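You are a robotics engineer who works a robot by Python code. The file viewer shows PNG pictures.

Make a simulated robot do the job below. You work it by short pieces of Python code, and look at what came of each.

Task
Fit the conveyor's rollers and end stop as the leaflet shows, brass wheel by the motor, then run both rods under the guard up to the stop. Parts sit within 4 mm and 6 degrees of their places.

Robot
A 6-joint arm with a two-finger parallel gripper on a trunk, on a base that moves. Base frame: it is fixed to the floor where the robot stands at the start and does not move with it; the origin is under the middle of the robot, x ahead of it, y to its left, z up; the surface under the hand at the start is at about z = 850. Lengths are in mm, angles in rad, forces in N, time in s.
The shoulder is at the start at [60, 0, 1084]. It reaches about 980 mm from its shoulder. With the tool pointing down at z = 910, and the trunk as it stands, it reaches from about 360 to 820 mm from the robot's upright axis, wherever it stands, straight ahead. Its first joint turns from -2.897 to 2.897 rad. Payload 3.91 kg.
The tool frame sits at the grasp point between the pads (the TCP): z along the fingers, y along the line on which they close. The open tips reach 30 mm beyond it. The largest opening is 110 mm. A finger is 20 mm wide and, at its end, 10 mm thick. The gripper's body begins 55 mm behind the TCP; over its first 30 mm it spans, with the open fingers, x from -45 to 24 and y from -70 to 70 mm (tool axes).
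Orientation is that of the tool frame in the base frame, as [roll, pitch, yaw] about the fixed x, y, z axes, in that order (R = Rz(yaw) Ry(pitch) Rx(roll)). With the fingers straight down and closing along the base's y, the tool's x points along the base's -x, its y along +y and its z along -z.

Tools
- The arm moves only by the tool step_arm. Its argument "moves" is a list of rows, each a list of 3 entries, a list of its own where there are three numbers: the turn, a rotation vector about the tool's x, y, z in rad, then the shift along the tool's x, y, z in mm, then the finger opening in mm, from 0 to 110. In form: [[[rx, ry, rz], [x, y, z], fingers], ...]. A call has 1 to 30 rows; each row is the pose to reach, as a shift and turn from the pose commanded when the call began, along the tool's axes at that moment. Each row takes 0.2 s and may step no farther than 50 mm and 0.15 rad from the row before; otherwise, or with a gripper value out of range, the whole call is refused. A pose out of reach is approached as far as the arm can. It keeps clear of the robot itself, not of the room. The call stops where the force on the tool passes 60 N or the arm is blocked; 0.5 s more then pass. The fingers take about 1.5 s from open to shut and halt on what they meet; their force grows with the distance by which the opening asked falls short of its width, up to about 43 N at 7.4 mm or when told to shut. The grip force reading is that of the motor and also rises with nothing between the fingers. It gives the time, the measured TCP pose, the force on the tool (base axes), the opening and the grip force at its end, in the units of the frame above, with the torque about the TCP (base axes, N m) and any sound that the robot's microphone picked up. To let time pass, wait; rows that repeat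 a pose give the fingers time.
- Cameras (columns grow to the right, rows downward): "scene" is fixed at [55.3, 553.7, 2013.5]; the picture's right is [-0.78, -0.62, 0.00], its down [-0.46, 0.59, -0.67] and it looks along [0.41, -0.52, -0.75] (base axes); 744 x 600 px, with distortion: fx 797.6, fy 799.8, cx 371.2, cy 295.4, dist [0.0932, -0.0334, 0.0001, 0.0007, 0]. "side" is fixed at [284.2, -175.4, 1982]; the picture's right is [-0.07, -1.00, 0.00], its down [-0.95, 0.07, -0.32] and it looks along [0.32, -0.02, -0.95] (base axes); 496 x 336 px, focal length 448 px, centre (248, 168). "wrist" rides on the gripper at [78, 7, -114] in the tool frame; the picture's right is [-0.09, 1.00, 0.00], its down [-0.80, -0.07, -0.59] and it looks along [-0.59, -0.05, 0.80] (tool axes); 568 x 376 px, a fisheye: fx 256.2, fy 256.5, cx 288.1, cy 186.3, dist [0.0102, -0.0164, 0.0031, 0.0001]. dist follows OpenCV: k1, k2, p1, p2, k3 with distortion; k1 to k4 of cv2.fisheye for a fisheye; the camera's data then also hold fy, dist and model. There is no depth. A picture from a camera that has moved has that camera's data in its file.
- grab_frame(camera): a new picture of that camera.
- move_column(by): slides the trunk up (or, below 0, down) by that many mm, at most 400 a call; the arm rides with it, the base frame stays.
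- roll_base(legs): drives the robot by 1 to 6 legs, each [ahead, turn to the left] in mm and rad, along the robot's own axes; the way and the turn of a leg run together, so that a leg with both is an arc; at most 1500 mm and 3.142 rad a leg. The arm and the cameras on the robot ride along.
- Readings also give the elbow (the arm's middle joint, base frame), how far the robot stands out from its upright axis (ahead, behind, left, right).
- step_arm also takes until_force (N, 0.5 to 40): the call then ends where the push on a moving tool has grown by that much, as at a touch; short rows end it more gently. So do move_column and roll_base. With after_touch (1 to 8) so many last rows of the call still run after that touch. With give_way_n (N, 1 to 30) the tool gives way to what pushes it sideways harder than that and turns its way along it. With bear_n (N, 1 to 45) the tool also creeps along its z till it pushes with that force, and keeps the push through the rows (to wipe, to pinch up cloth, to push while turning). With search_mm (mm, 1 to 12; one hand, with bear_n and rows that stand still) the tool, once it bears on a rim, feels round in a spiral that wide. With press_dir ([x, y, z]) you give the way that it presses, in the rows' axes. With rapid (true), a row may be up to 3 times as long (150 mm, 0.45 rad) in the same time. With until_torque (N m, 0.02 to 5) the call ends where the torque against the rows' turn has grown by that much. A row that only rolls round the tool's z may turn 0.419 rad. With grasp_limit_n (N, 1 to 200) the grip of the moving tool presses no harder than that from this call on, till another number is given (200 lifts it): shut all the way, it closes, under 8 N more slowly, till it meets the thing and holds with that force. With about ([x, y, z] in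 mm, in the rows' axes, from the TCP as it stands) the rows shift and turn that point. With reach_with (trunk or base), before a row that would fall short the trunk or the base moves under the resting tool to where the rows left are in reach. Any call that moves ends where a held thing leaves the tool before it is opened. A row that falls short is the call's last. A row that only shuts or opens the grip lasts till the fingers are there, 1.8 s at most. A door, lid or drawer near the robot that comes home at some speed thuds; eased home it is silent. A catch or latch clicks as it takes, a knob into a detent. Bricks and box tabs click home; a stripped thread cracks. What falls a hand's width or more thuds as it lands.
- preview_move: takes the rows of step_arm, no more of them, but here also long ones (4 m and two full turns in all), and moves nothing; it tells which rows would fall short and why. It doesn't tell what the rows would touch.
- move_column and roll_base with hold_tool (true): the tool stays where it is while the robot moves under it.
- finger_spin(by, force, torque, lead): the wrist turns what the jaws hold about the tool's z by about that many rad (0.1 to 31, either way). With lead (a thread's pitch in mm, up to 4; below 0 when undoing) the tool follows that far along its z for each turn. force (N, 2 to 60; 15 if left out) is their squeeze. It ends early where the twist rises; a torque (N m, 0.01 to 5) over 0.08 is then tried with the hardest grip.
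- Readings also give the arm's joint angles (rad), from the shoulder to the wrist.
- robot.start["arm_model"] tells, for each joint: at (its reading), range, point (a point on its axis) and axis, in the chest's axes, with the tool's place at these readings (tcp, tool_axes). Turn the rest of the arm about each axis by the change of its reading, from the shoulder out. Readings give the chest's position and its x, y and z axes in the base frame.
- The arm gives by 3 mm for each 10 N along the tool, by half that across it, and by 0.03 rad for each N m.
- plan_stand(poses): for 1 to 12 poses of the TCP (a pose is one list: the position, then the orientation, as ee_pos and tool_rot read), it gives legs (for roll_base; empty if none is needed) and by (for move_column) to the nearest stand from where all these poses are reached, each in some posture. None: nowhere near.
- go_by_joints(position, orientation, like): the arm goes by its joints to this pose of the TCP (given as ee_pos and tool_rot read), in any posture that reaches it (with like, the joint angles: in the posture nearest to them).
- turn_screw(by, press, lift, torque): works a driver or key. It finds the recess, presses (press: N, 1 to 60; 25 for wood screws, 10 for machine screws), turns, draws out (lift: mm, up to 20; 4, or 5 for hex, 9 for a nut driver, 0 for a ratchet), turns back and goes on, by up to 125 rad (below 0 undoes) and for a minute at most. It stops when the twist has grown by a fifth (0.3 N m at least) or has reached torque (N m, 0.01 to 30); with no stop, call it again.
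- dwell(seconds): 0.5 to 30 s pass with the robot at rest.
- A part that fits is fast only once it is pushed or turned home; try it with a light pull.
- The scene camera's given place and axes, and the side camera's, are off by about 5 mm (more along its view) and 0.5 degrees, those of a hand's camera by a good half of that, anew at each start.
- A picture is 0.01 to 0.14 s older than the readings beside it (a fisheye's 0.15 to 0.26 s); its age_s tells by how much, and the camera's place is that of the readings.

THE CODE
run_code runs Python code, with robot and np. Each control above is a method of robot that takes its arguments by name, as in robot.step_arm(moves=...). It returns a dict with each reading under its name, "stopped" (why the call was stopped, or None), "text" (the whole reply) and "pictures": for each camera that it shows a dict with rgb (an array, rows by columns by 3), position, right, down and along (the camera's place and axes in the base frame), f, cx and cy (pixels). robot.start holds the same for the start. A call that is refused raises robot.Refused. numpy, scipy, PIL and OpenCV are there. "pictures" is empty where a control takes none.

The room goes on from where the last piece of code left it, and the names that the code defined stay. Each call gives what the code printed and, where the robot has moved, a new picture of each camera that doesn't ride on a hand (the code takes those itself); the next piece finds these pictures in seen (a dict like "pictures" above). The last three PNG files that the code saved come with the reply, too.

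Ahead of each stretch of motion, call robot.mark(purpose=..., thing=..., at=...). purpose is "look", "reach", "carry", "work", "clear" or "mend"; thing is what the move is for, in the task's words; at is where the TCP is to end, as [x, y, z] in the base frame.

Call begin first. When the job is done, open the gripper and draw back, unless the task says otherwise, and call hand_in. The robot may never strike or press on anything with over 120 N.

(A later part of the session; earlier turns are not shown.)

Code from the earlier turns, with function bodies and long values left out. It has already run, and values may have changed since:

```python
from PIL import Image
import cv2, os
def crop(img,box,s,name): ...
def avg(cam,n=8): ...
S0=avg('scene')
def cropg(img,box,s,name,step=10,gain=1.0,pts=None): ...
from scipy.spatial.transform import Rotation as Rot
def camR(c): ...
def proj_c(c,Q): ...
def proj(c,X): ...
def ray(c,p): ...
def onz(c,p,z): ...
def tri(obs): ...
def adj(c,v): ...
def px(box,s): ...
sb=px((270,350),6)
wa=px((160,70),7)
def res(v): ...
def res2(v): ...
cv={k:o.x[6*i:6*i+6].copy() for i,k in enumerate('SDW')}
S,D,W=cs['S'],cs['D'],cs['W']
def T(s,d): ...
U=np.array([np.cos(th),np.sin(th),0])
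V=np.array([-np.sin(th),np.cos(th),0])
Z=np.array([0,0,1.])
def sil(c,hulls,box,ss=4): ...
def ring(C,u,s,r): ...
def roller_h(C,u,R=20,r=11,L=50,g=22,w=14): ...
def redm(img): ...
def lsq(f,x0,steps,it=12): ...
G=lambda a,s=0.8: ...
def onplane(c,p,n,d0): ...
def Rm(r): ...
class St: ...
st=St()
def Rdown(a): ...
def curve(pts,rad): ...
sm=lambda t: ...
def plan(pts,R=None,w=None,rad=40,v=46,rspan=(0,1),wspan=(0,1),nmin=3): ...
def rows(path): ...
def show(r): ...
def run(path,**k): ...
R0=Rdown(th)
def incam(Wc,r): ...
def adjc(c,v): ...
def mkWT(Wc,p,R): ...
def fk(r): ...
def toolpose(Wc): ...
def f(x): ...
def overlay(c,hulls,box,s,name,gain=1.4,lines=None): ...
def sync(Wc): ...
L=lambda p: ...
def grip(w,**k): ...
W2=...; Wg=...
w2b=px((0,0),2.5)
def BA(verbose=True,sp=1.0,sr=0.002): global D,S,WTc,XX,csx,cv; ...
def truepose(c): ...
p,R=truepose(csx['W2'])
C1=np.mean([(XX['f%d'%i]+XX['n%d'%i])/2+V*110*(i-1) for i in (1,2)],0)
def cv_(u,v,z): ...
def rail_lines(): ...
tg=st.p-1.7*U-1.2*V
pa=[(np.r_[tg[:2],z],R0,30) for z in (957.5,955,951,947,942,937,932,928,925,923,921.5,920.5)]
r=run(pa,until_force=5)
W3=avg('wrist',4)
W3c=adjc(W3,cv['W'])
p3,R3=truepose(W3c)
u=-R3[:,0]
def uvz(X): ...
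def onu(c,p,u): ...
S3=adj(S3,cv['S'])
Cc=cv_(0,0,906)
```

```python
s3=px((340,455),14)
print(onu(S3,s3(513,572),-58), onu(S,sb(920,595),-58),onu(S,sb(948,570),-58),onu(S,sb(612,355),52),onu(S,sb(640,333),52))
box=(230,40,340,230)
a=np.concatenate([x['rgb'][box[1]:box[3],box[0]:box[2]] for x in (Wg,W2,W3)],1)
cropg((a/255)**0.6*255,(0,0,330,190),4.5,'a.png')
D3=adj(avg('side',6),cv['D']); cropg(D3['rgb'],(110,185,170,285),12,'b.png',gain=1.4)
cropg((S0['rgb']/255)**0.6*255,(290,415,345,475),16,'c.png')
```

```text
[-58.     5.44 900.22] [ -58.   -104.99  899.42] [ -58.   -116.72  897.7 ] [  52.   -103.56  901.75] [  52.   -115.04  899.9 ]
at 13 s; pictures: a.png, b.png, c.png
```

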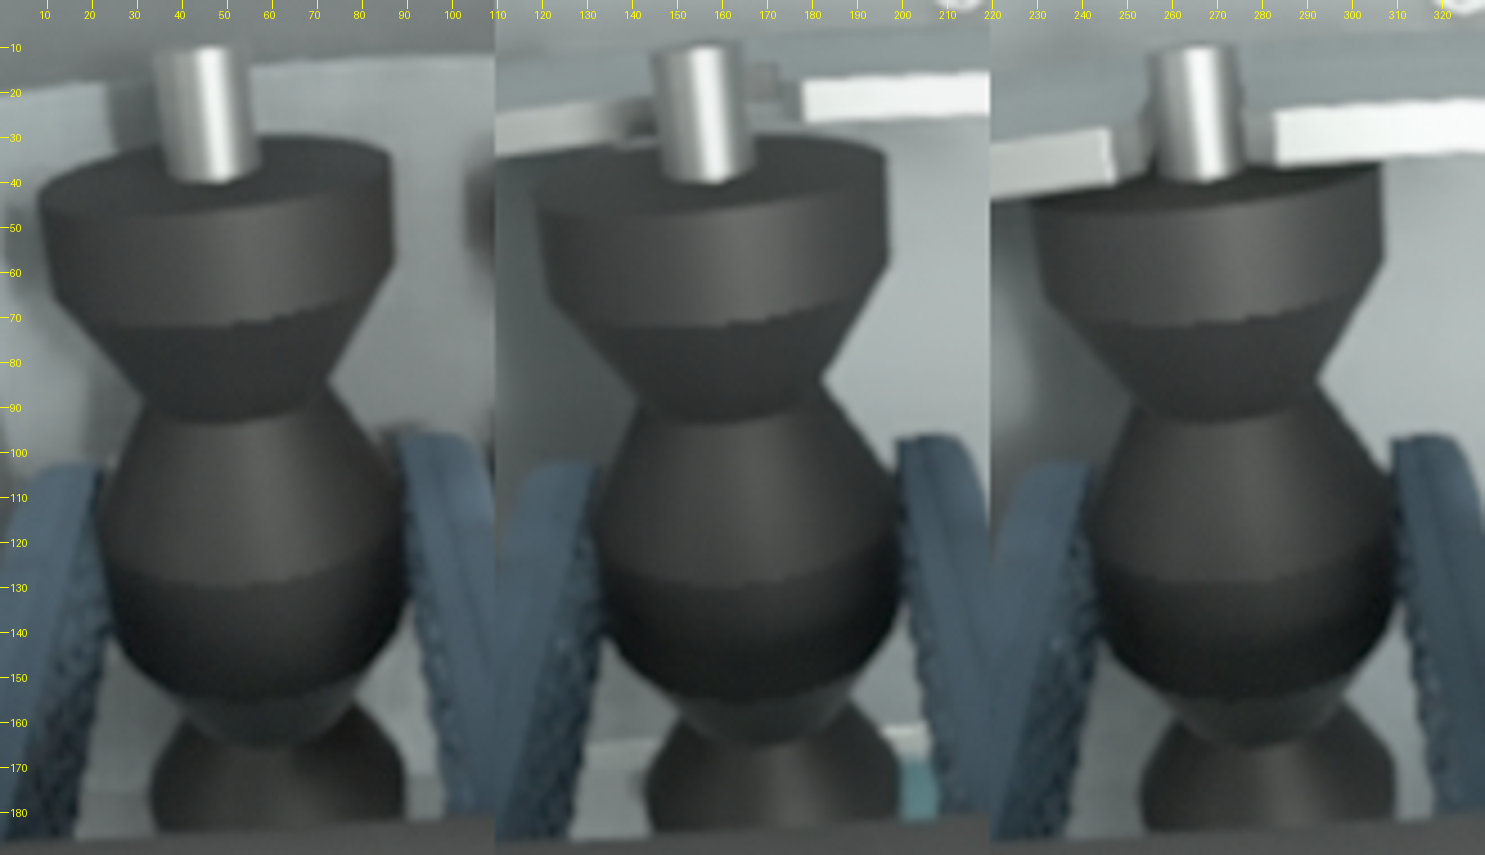

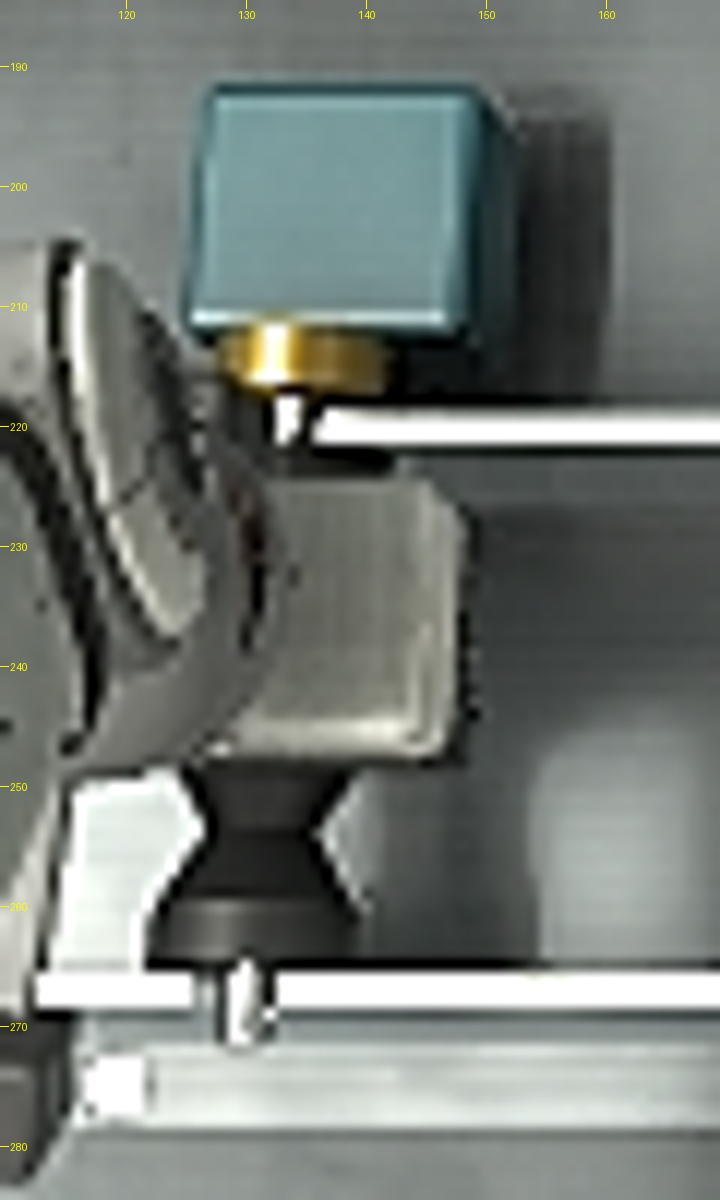

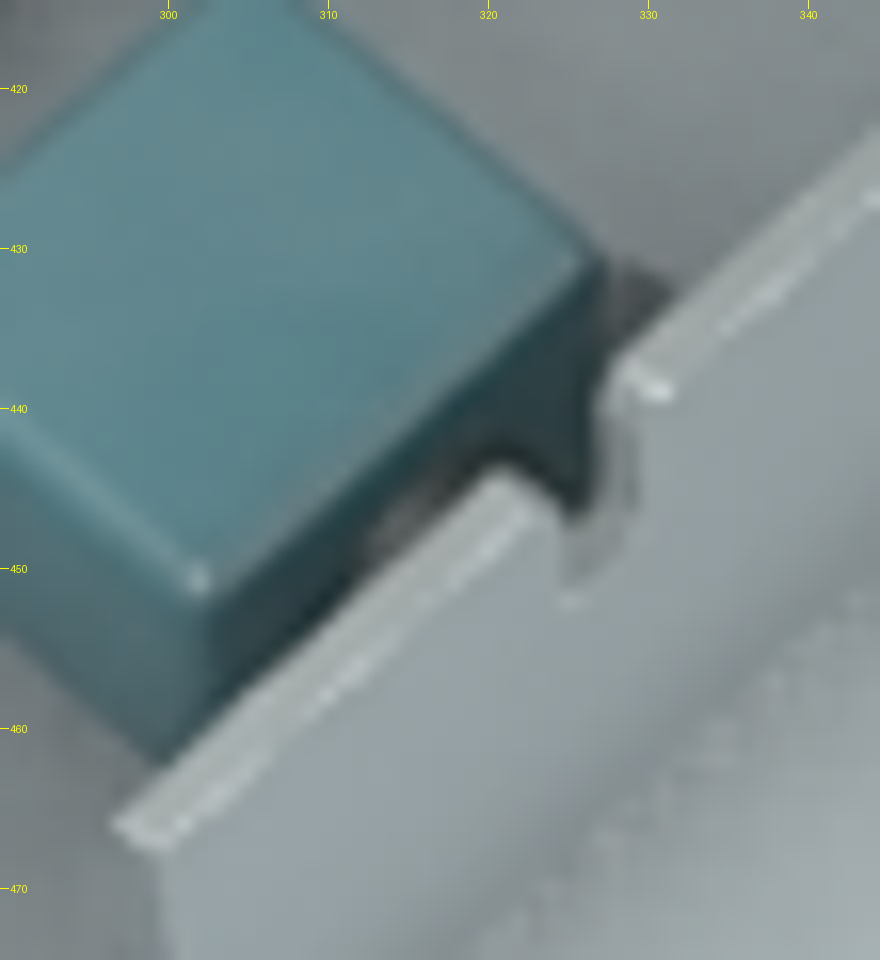

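```python
st.p=np.array([469.3,84.3,927.8]); tg=st.p-0.5*U
r=run([(np.r_[tg[:2],z],R0,30) for z in (926,924,922.5,921.5,921.5,921.5)],until_force=10)
W4=avg('wrist',4); print(toolpose(W4)[0],fk(r)[0])
S3=adj(avg('scene',6),cv['S']); Cc=cv_(0,0,905.5)
overlay(S3,[np.r_[ring(Cc,U,-64,5),ring(Cc,U,-50,5)]],(340,455,440,515),10,'b.png',gain=1.4,lines=[ring(Cc,U,-50,20)])
```

```text
{'clock': 14.0, 'stopped': None, 'ee_pos': [470.0, 84.2, 922.4], 'tool_rot': [3.136, -0.003, 3.071], 'force': [-0.4, -1.5, -1.7], 'ft_torque': [0.02, 0.07, 0.03], 'width': 39.1, 'grasp_force': 38.9}
    mean force: [-0.01, -1.35, -1.6]
    joint angles: [-0.202, 0.436, 0.0, 2.19, 0.014, 0.515, 0.262]
    joints allow a turn about the tool's z of: [2.618, -3.142]
    chest position: [0.9, -0.6, 1083.4]
    err [ 1.2  -0.13  0.9 ] [ 0.33  0.15 -0.05]
[468.35  83.8  923.64] [469.79  85.36 921.87]
at 14 s; pictures: scene, side, b.png
```

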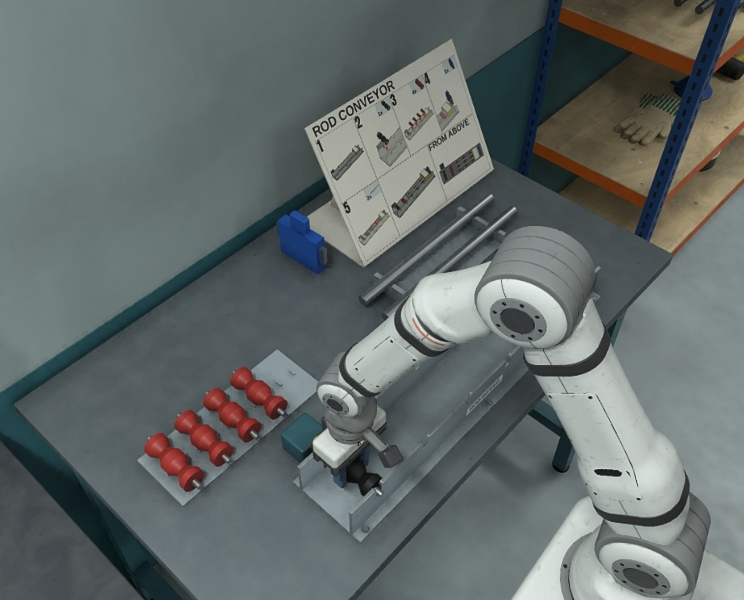

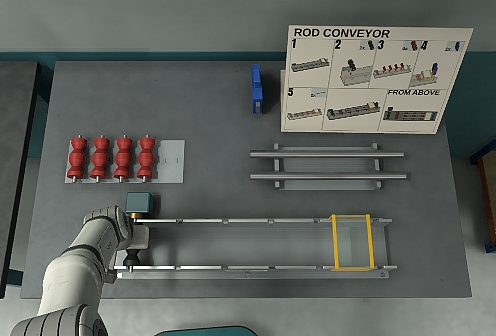

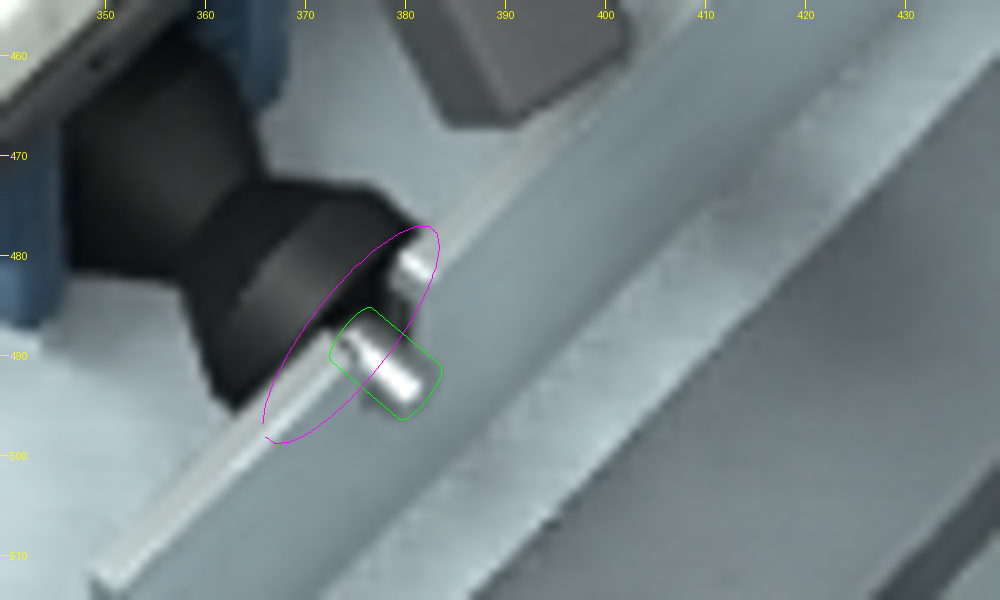

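```python
st.p=np.array([469.3,83.8,922.2]); st.R=Rot.from_rotvec(np.radians([0.18,-0.03,-0.13])).as_matrix()@R0
Cr=[np.array([698.6,58.9,875.])+V*60*i for i in range(-1,4)]
def rect(c,z,ur,vr,s,name,gain=1.2,marks_u=(),marks_v=()):
    us=np.arange(ur[0],ur[1],1/s); vs=np.arange(vr[0],vr[1],1/s); uu,vv=np.meshgrid(us,vs,indexing='ij')
    X=cv_(0,0,z)+uu.reshape(-1,1)*U+vv.reshape(-1,1)*V; p=proj(c,X).reshape(len(us),len(vs),2).astype(np.float32)
    im=np.clip(cv2.remap(c['rgb'].astype(np.float32),p[...,0],p[...,1],cv2.INTER_CUBIC)*gain,0,255).astype(np.uint8).copy()
    for u in marks_u: im[int(round((u-ur[0])*s)),::3]=(255,0,255)
    for v in marks_v: im[::3,int(round((v-vr[0])*s))]=(255,0,255)
    Image.fromarray(im).save(name)
def inhand(Wc):
    b=(228,60,328,132); m=redm(Wc['rgb'])[b[1]:b[3],b[0]:b[2]]; wt=np.ones_like(m); wt[:26,30:66]=0
    def f(x): return (G(sil(WTc,[h[:,[0,1,2]] for h in roller_h(np.array([x[0],x[1],17.]),np.array([-1.,0,0]),20,11.5,50,24,16)],b)-np.clip(m*1.15,0,1))*wt).ravel()
    return lsq(f,[0,0],[.3,.3],5)
def look_notch(i):
    Wn=avg('wrist',6); c=adjc(Wn,cv['W']); p,R=truepose(c); x,e=inhand(Wn)
    print('cam',uvz(p)+[0,110*i,0],'ee',uvz(st.last['ee_pos'])+[0,110*i,0],'fk',uvz(fk(st.last)[0])+[0,110*i,0],'inhand',x,e)
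    Cc=p+R@[x[0],x[1],17]; print('roller centre by cam',uvz(Cc)+[0,110*i,0],'near axle',uvz(Cc+R[:,0]*55)+[0,110*i,0])
    rect(c,C1[2],(-70,-40),(-110*i-45,-110*i+45),15,'a.png',gain=1.0,marks_u=(-58,-52),marks_v=(-110*i-8.5,-110*i+8.5))
    overlay(c,roller_h(Cc,-R[:,0],20,11.5,50,24,16),(100,20,460,230),4,'b.png',gain=1.3,lines=rail_lines()); return Wn
def fetch(i,k):
    g=Cr[k]+[0,0,17]
    robot.mark(purpose='reach',thing='red roller',at=L(g))
    r=run(plan([[st.p[0],st.p[1],1000],[g[0],g[1],1000],g],R0,50,rad=[45,65],v=42))
    if r['stopped'] or abs(r['force'][2])>5: return False
    r=grip(30); return 35<r['width']<42
robot.mark(purpose='clear',thing='black roller with the brass wheel',at=L(st.p))
grip(50)
if fetch(1,1):
    hv=cv_(0,-110,965)
    robot.mark(purpose='carry',thing='red roller',at=L(cv_(0,-110,922)))
    r=run(plan([[st.p[0],st.p[1],1000],[hv[0],hv[1],1000],hv],R0,rad=[70,35],v=42))
    W5=look_notch(1)
```

```text
{'clock': 14.8, 'stopped': None, 'ee_pos': [470.9, 87.3, 922.5], 'tool_rot': [3.136, -0.003, 3.071], 'force': [-0.5, -0.1, -0.3], 'ft_torque': [-0.01, 0.02, 0.01], 'width': 50.1, 'grasp_force': 0.1}
    mean force: [0.34, -0.28, -0.49]
    joint angles: [-0.204, 0.436, 0.0, 2.19, 0.014, 0.513, 0.264]
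    joints allow a turn about the tool's z of: [2.618, -3.142]
    chest position: [0.7, -0.5, 1083.5]
    err [1.6 3.5 0.3] [0.15 0.18 0.09]
{'clock': 17.7, 'stopped': None, 'ee_pos': [700.3, 61.4, 893.9], 'tool_rot': [-3.141, 0.0, 3.071], 'force': [0.1, 0.5, 0.5], 'ft_torque': [0.04, 0.0, 0.01], 'width': 50.1, 'grasp_force': 0.1}
    joint angles: [-0.094, 0.888, 0.0, 1.379, 0.0, 0.873, 0.166]
    joints allow a turn about the tool's z of: [2.793, -3.142]
    chest position: [0.9, -0.5, 1083.5]
    err [1.7 2.5 1.9] [-0.03  0.   -0.04]
{'clock': 18.2, 'stopped': None, 'ee_pos': [700.2, 59.3, 893.3], 'tool_rot': [-3.141, 0.0, 3.071], 'force': [0.2, -0.8, 0.0], 'ft_torque': [-0.03, 0.0, 0.01], 'width': 38.9, 'grasp_force': 38.2}
    mean force: [0.04, -0.01, -0.04]
    joint angles: [-0.093, 0.887, 0.0, 1.381, 0.0, 0.873, 0.164]
    joints allow a turn about the tool's z of: [2.793, -3.142]
    chest position: [0.9, -0.5, 1083.4]
    err [1.6 0.4 1.3] [-0.03  0.   -0.04]
{'clock': 21.1, 'stopped': None, 'ee_pos': [463.8, -24.6, 964.3], 'tool_rot': [-3.141, 0.0, 3.071], 'force': [0.1, 0.3, -1.7], 'ft_torque': [0.01, 0.01, -0.02], 'width': 38.9, 'grasp_force': 38.1}
    joint angles: [0.059, 0.318, 0.0, 2.215, 0.0, 0.607, 0.01]
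    joints allow a turn about the tool's z of: [2.967, -2.967]
    chest position: [1.0, -0.6, 1083.4]
    err [ 2.06  1.48 -0.7 ] [-0.03  0.   -0.04]
cam [  0.43   1.07 965.99] ee [  1.95   1.62 964.3 ] fk [  1.2    2.35 964.68] inhand [ 0.59 -0.2 ] 0.05651014056222473
roller centre by cam [ -0.16   0.88 948.99] near axle [-55.16   0.83 948.99]
at 21 s; pictures: scene, side, a.png, b.png
```

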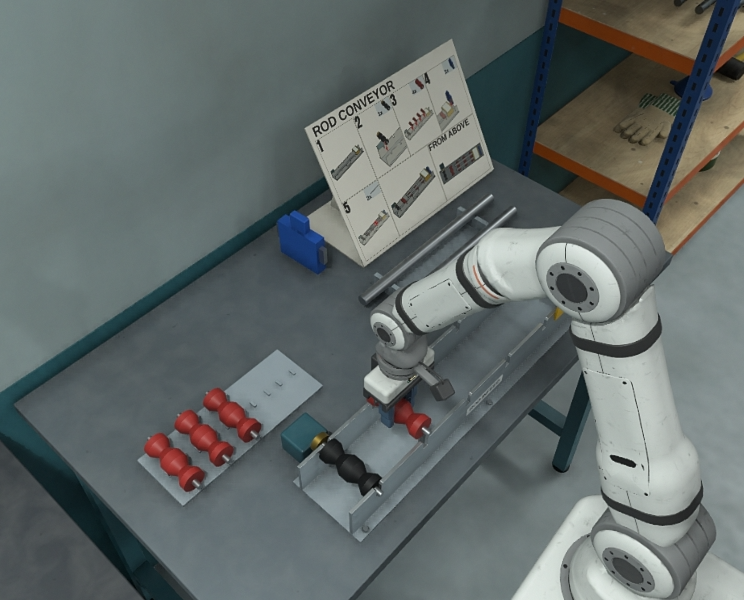

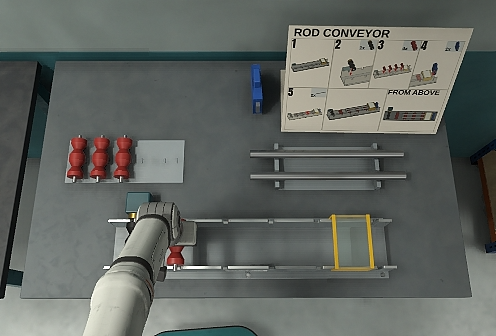

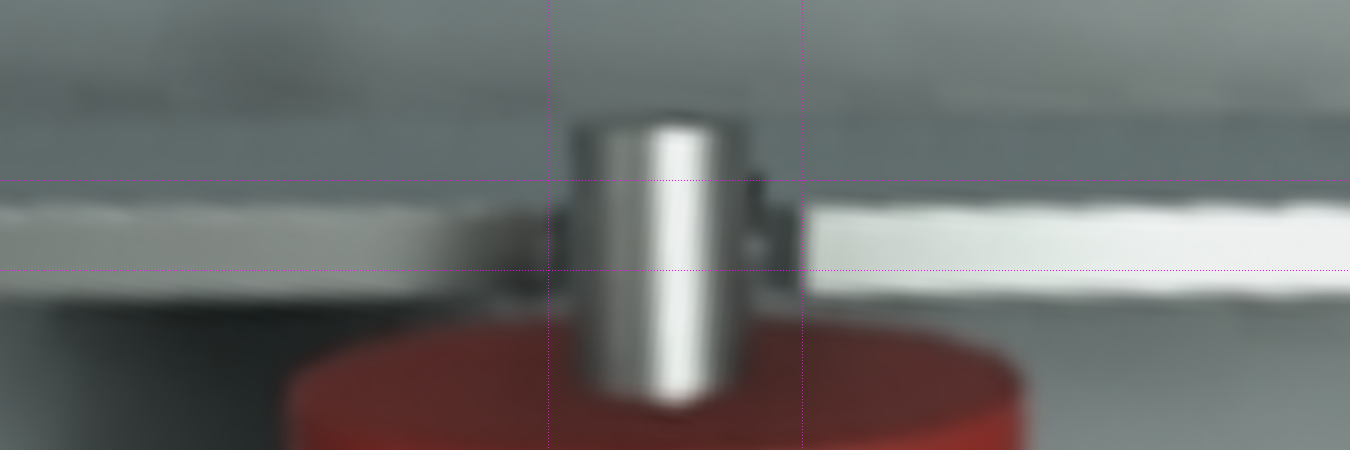

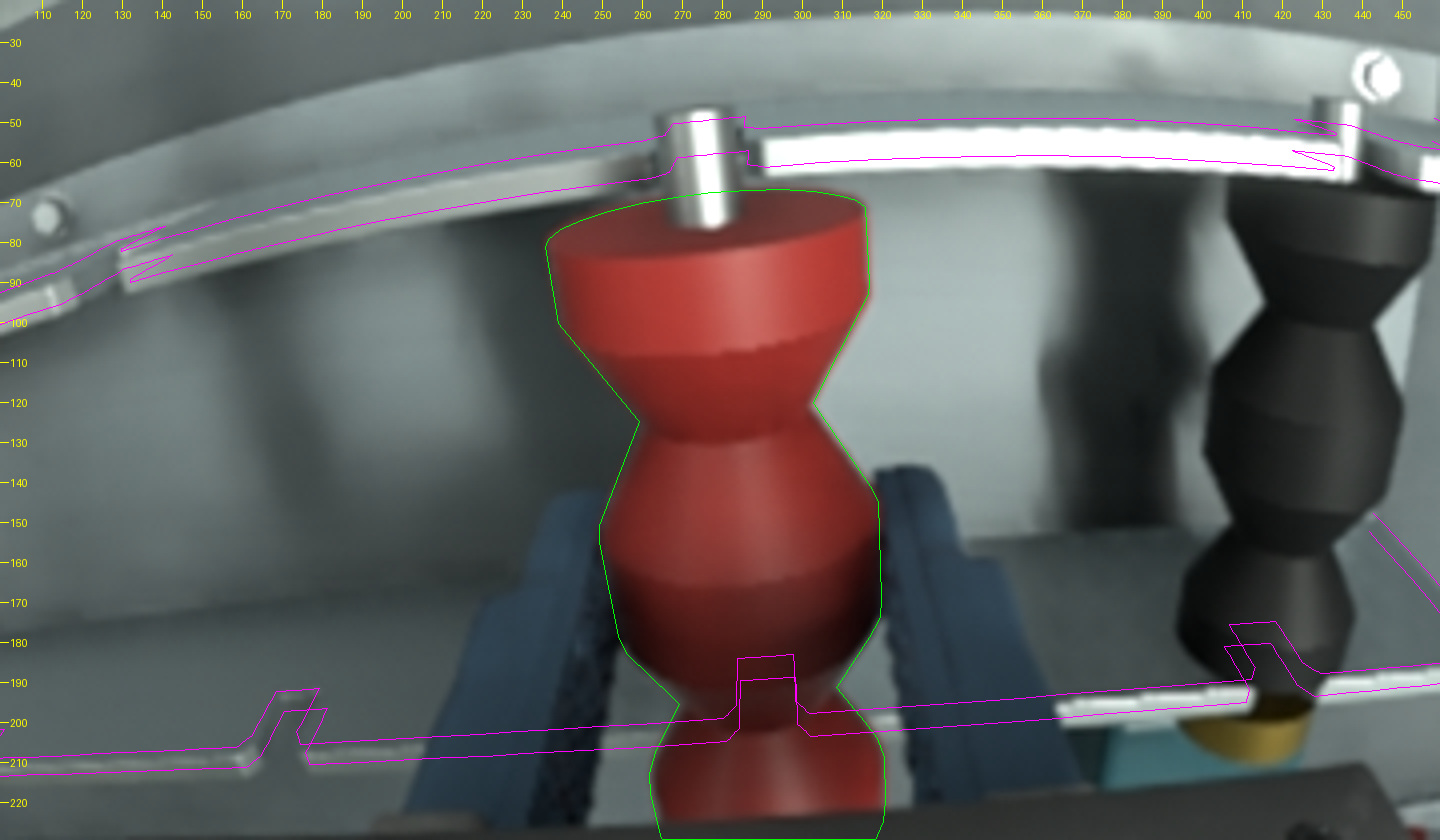

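```python
def lower(du,dv,dz=43.0,uf=8):
    p0=st.p.copy(); tg=p0+du*U+dv*V
    ds=[3,7,12,17,22,27,32,36,39,41.5,43,43]; ds=np.array(ds)*dz/43
    return run([(tg-Z*d,st.R.copy(),st.w) for d in ds],until_force=uf)
r=lower(1.5,-0.6)
W6=look_notch(1)
```

```text
{'clock': 23.7, 'stopped': None, 'ee_pos': [463.5, -25.2, 923.5], 'tool_rot': [-3.141, 0.0, 3.071], 'force': [-1.0, 0.4, 1.4], 'ft_torque': [-0.04, -0.16, -0.02], 'width': 38.9, 'grasp_force': 37.9}
    joint angles: [0.061, 0.412, 0.0, 2.234, 0.0, 0.494, 0.009]
    joints allow a turn about the tool's z of: [2.967, -2.967]
    chest position: [0.6, -0.6, 1083.5]
    err [0.31 1.59 1.5 ] [-0.03  0.   -0.04]
cam [  0.46   0.14 922.59] ee [  1.69   1.   923.5 ] fk [  1.7    1.55 922.4 ] inhand [-1.72 -0.14] 0.16291139633052018
roller centre by cam [  2.18   0.01 905.59] near axle [-52.82   0.1  905.59]
at 24 s; pictures: scene, side, a.png, b.png
```

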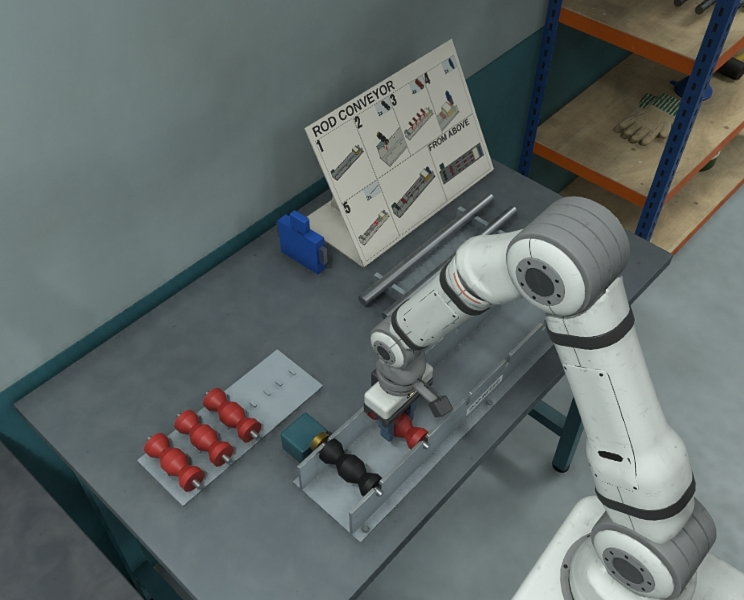

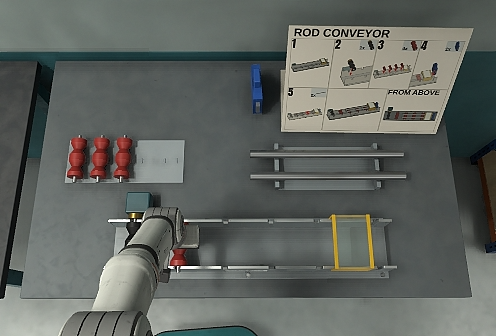

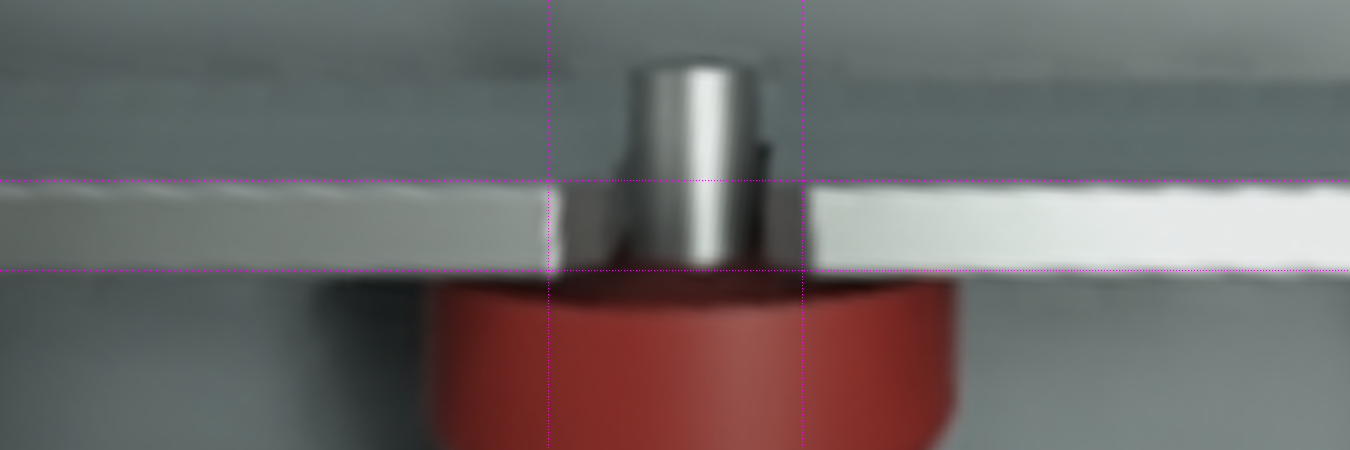

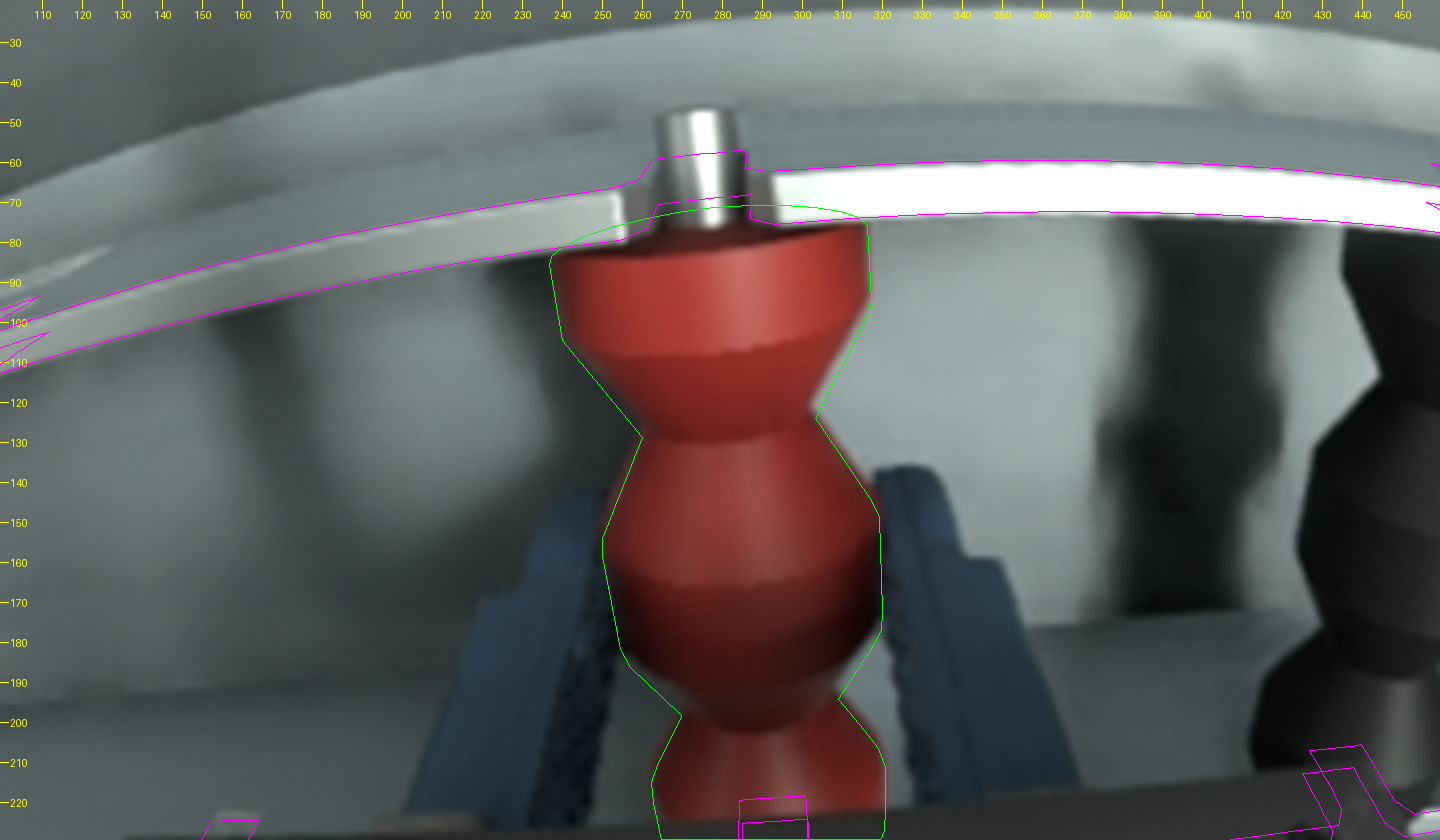

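```python
def next_roller(i,du=1.4,dv=-0.4):
    robot.mark(purpose='clear',thing='red roller',at=L(st.p)); grip(50)
    if fetch(i,i):
        hv=cv_(du,-110*i+dv,965)
        robot.mark(purpose='carry',thing='red roller',at=L(cv_(0,-110*i,922)))
        r=run(plan([[st.p[0],st.p[1],1005],[hv[0],hv[1],1005],hv],R0,rad=[70,40],v=44))
        return look_notch(i)
W7=next_roller(2)
```

```text
{'clock': 24.4, 'stopped': None, 'ee_pos': [463.9, -24.3, 921.5], 'tool_rot': [-3.141, 0.0, 3.071], 'force': [-0.2, 0.7, -0.4], 'ft_torque': [0.02, 0.0, 0.0], 'width': 50.0, 'grasp_force': 0.1}
    mean force: [-0.05, 0.1, 0.69]
    joint angles: [0.061, 0.414, 0.0, 2.234, 0.0, 0.494, 0.009]
    joints allow a turn about the tool's z of: [2.967, -2.967]
    chest position: [0.6, -0.6, 1083.4]
    err [ 0.71  2.49 -0.5 ] [-0.03  0.   -0.04]
{'clock': 27.7, 'stopped': None, 'ee_pos': [700.6, 121.4, 893.0], 'tool_rot': [-3.141, 0.0, 3.071], 'force': [-0.5, 0.1, -0.1], 'ft_torque': [-0.01, 0.02, -0.02], 'width': 50.0, 'grasp_force': 0.1}
    joint angles: [-0.188, 0.915, 0.0, 1.326, 0.0, 0.899, 0.26]
    joints allow a turn about the tool's z of: [2.618, -3.142]
    chest position: [0.8, -0.5, 1083.5]
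    err [-2.19  2.65  1.  ] [-0.03  0.   -0.04]
{'clock': 28.4, 'stopped': None, 'ee_pos': [702.0, 121.9, 893.7], 'tool_rot': [-3.139, 0.0, 3.071], 'force': [0.2, -4.1, 2.0], 'ft_torque': [-0.12, 0.02, 0.0], 'width': 39.1, 'grasp_force': 38.5}
    mean force: [-0.37, -2.31, 1.15]
    joint angles: [-0.187, 0.915, 0.0, 1.325, -0.003, 0.901, 0.262]
    joints allow a turn about the tool's z of: [2.618, -3.142]
    chest position: [0.7, -0.9, 1083.5]
    err [-0.79  3.15  1.7 ] [-0.15  0.01 -0.04]
{'clock': 31.6, 'stopped': None, 'ee_pos': [455.7, -136.2, 963.9], 'tool_rot': [-3.141, 0.0, 3.071], 'force': [-1.5, 0.0, -1.9], 'ft_torque': [0.04, 0.02, 0.01], 'width': 39.1, 'grasp_force': 39.0}
    joint angles: [0.33, 0.347, 0.0, 2.169, 0.0, 0.623, -0.258]
    joints allow a turn about the tool's z of: [3.142, -2.618]
    chest position: [0.8, -0.6, 1083.5]
    err [ 0.27  0.11 -1.1 ] [-0.03  0.   -0.04]
cam [  1.43  -0.06 963.84] ee [  1.66  -0.27 963.9 ] fk [  2.67   0.1  964.02] inhand [-1.27 -0.28] 0.04944220349570446
roller centre by cam [  2.71  -0.33 946.84] near axle [-52.29  -0.34 946.81]
at 32 s; pictures: scene, side, a.png, b.png
```

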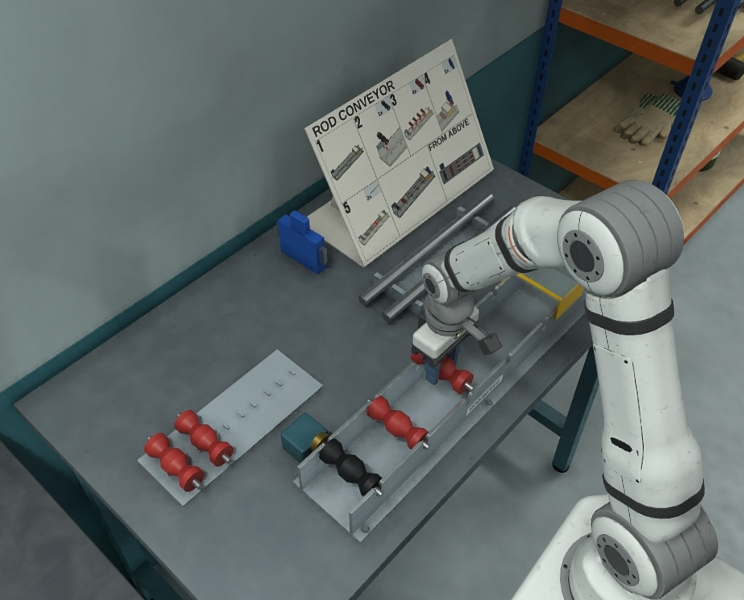

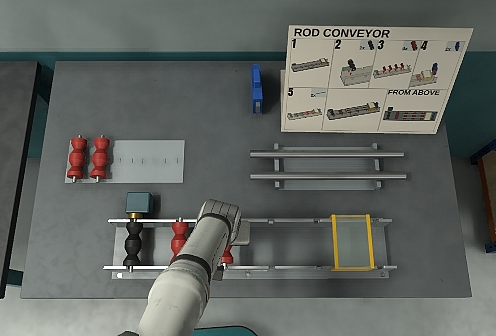

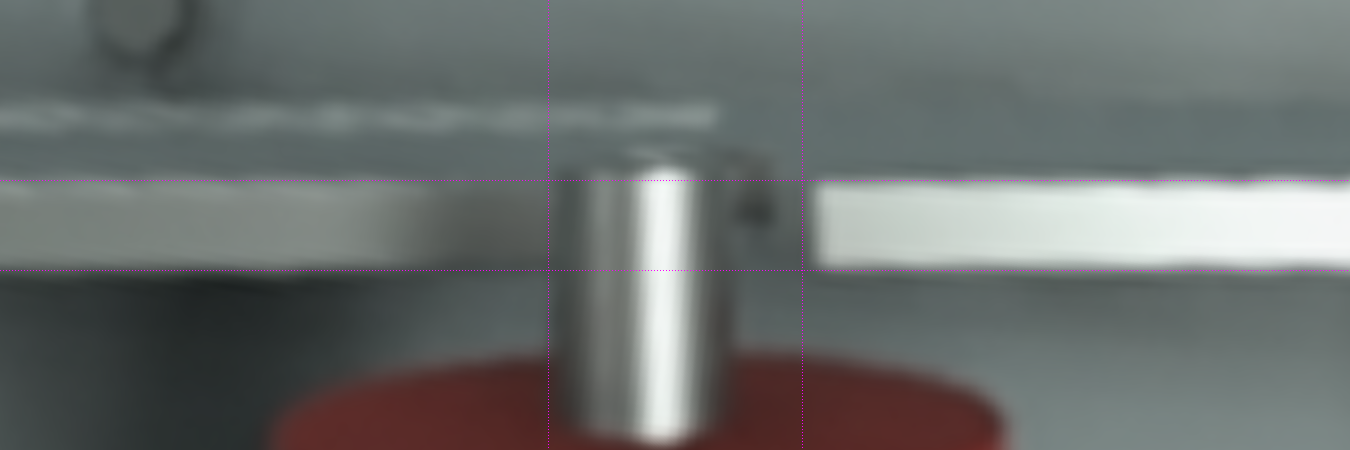

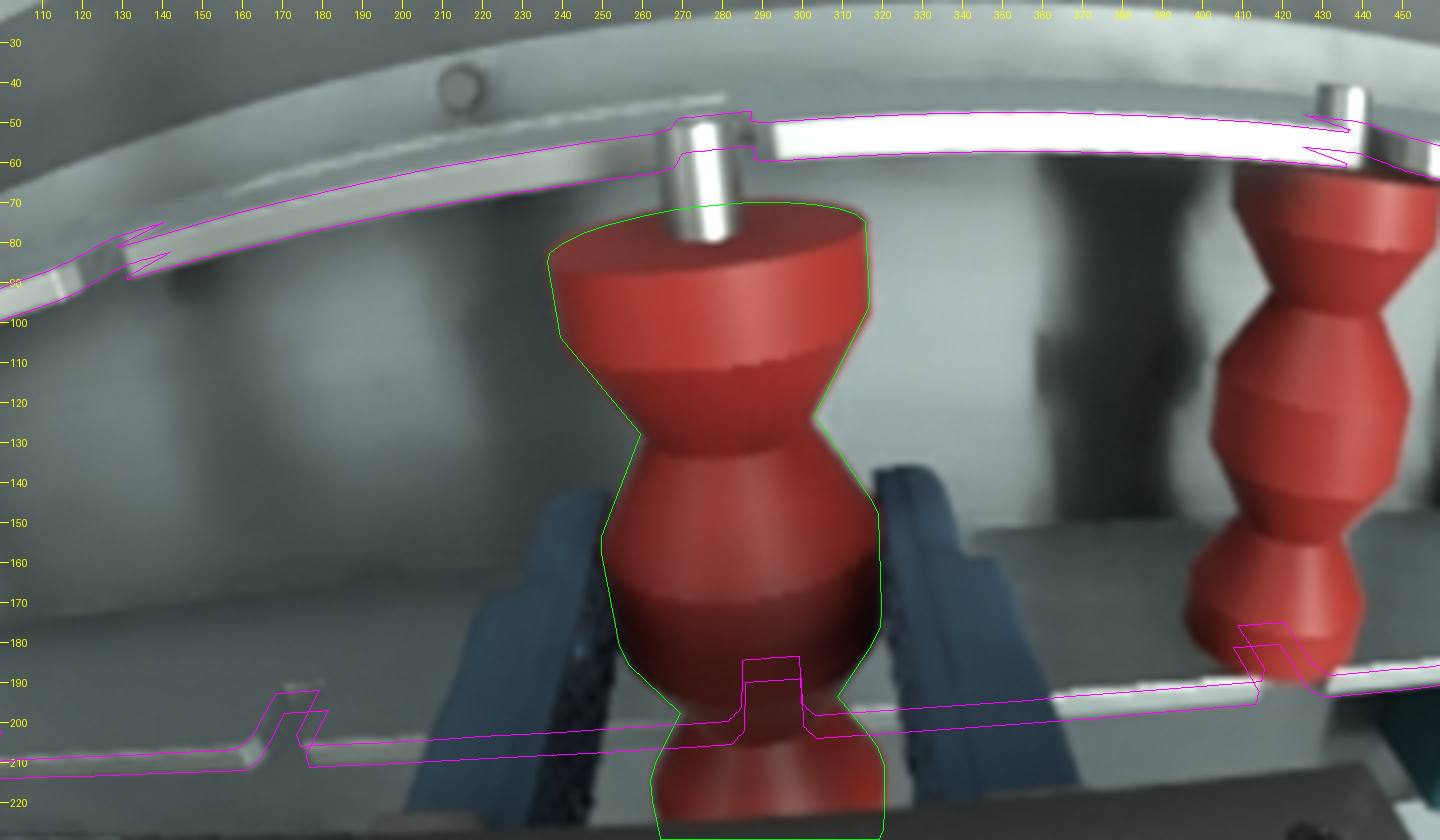

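```python
r=lower(-2.7,1.1)
def seated(r): return r['ee_pos'][2]<925 and fk(r)[0][2]<924.5
print(fk(r)[0])
for k in (3,4): Cr[k]=Cr[k]-1.5*V+0.7*U
if seated(r): W8=next_roller(3,0.3,0.6)
```

```text
{'clock': 34.2, 'stopped': None, 'ee_pos': [453.2, -132.5, 922.6], 'tool_rot': [-3.141, -0.002, 3.071], 'force': [0.8, -1.1, -2.0], 'ft_torque': [-0.02, 0.01, -0.06], 'width': 39.1, 'grasp_force': 38.4}
    joint angles: [0.328, 0.431, 0.0, 2.199, 0.002, 0.511, -0.257]
    joints allow a turn about the tool's z of: [3.142, -2.618]
    chest position: [0.8, -0.7, 1083.4]
    err [0.38 2.53 0.6 ] [-0.03  0.12 -0.04]
[ 453.52 -133.71  922.02]
{'clock': 35.0, 'stopped': None, 'ee_pos': [452.4, -132.4, 921.1], 'tool_rot': [-3.141, -0.002, 3.071], 'force': [0.7, 0.0, -0.5], 'ft_torque': [0.01, 0.05, 0.01], 'width': 50.0, 'grasp_force': 0.1}
    mean force: [-0.11, -0.45, -0.83]
    joint angles: [0.326, 0.429, 0.0, 2.201, 0.0, 0.51, -0.255]
    joints allow a turn about the tool's z of: [3.142, -2.618]
    chest position: [0.7, -0.6, 1083.5]
    err [-0.42  2.63 -0.9 ] [-0.03  0.12 -0.04]
{'clock': 38.9, 'stopped': None, 'ee_pos': [708.4, 179.8, 890.8], 'tool_rot': [-3.141, -0.002, 3.071], 'force': [-0.5, 0.7, 0.3], 'ft_torque': [-0.03, 0.0, -0.02], 'width': 50.0, 'grasp_force': 0.0}
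    joint angles: [-0.271, 0.96, 0.0, 1.234, 0.0, 0.948, 0.342]
    joints allow a turn about the tool's z of: [2.618, -3.316]
    chest position: [1.0, -0.5, 1083.4]
    err [ 0.84  2.74 -1.2 ] [-0.03  0.12 -0.04]
{'clock': 39.6, 'stopped': None, 'ee_pos': [708.2, 179.5, 891.3], 'tool_rot': [-3.141, -0.002, 3.071], 'force': [-0.2, 0.3, 0.2], 'ft_torque': [-0.05, -0.06, -0.02], 'width': 39.1, 'grasp_force': 38.7}
    mean force: [0.24, -0.38, 0.63]
    joint angles: [-0.271, 0.96, 0.0, 1.234, 0.0, 0.948, 0.342]
    joints allow a turn about the tool's z of: [2.618, -3.316]
    chest position: [0.8, -0.6, 1083.5]
    err [ 0.64  2.44 -0.7 ] [-0.03  0.12 -0.04]
{'clock': 43.4, 'stopped': None, 'ee_pos': [448.7, -242.5, 965.1], 'tool_rot': [-3.141, -0.002, 3.071], 'force': [-0.3, -0.9, -2.9], 'ft_torque': [0.02, 0.02, -0.03], 'width': 39.1, 'grasp_force': 38.6}
    joint angles: [0.559, 0.414, 0.0, 2.047, 0.0, 0.681, -0.487]
    joints allow a turn about the tool's z of: [3.491, -2.443]
    chest position: [0.9, -0.7, 1083.5]
    err [1.97 2.47 0.1 ] [-0.03  0.12 -0.04]
cam [ -0.02   2.45 967.31] ee [  2.09   3.2  965.1 ] fk [  1.32   2.97 965.73] inhand [-0.57 -0.19] 0.05515074918880584
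roller centre by cam [  0.56   2.28 950.31] near axle [-54.44   2.4  950.3 ]
at 43 s; pictures: scene, side, a.png, b.png
```

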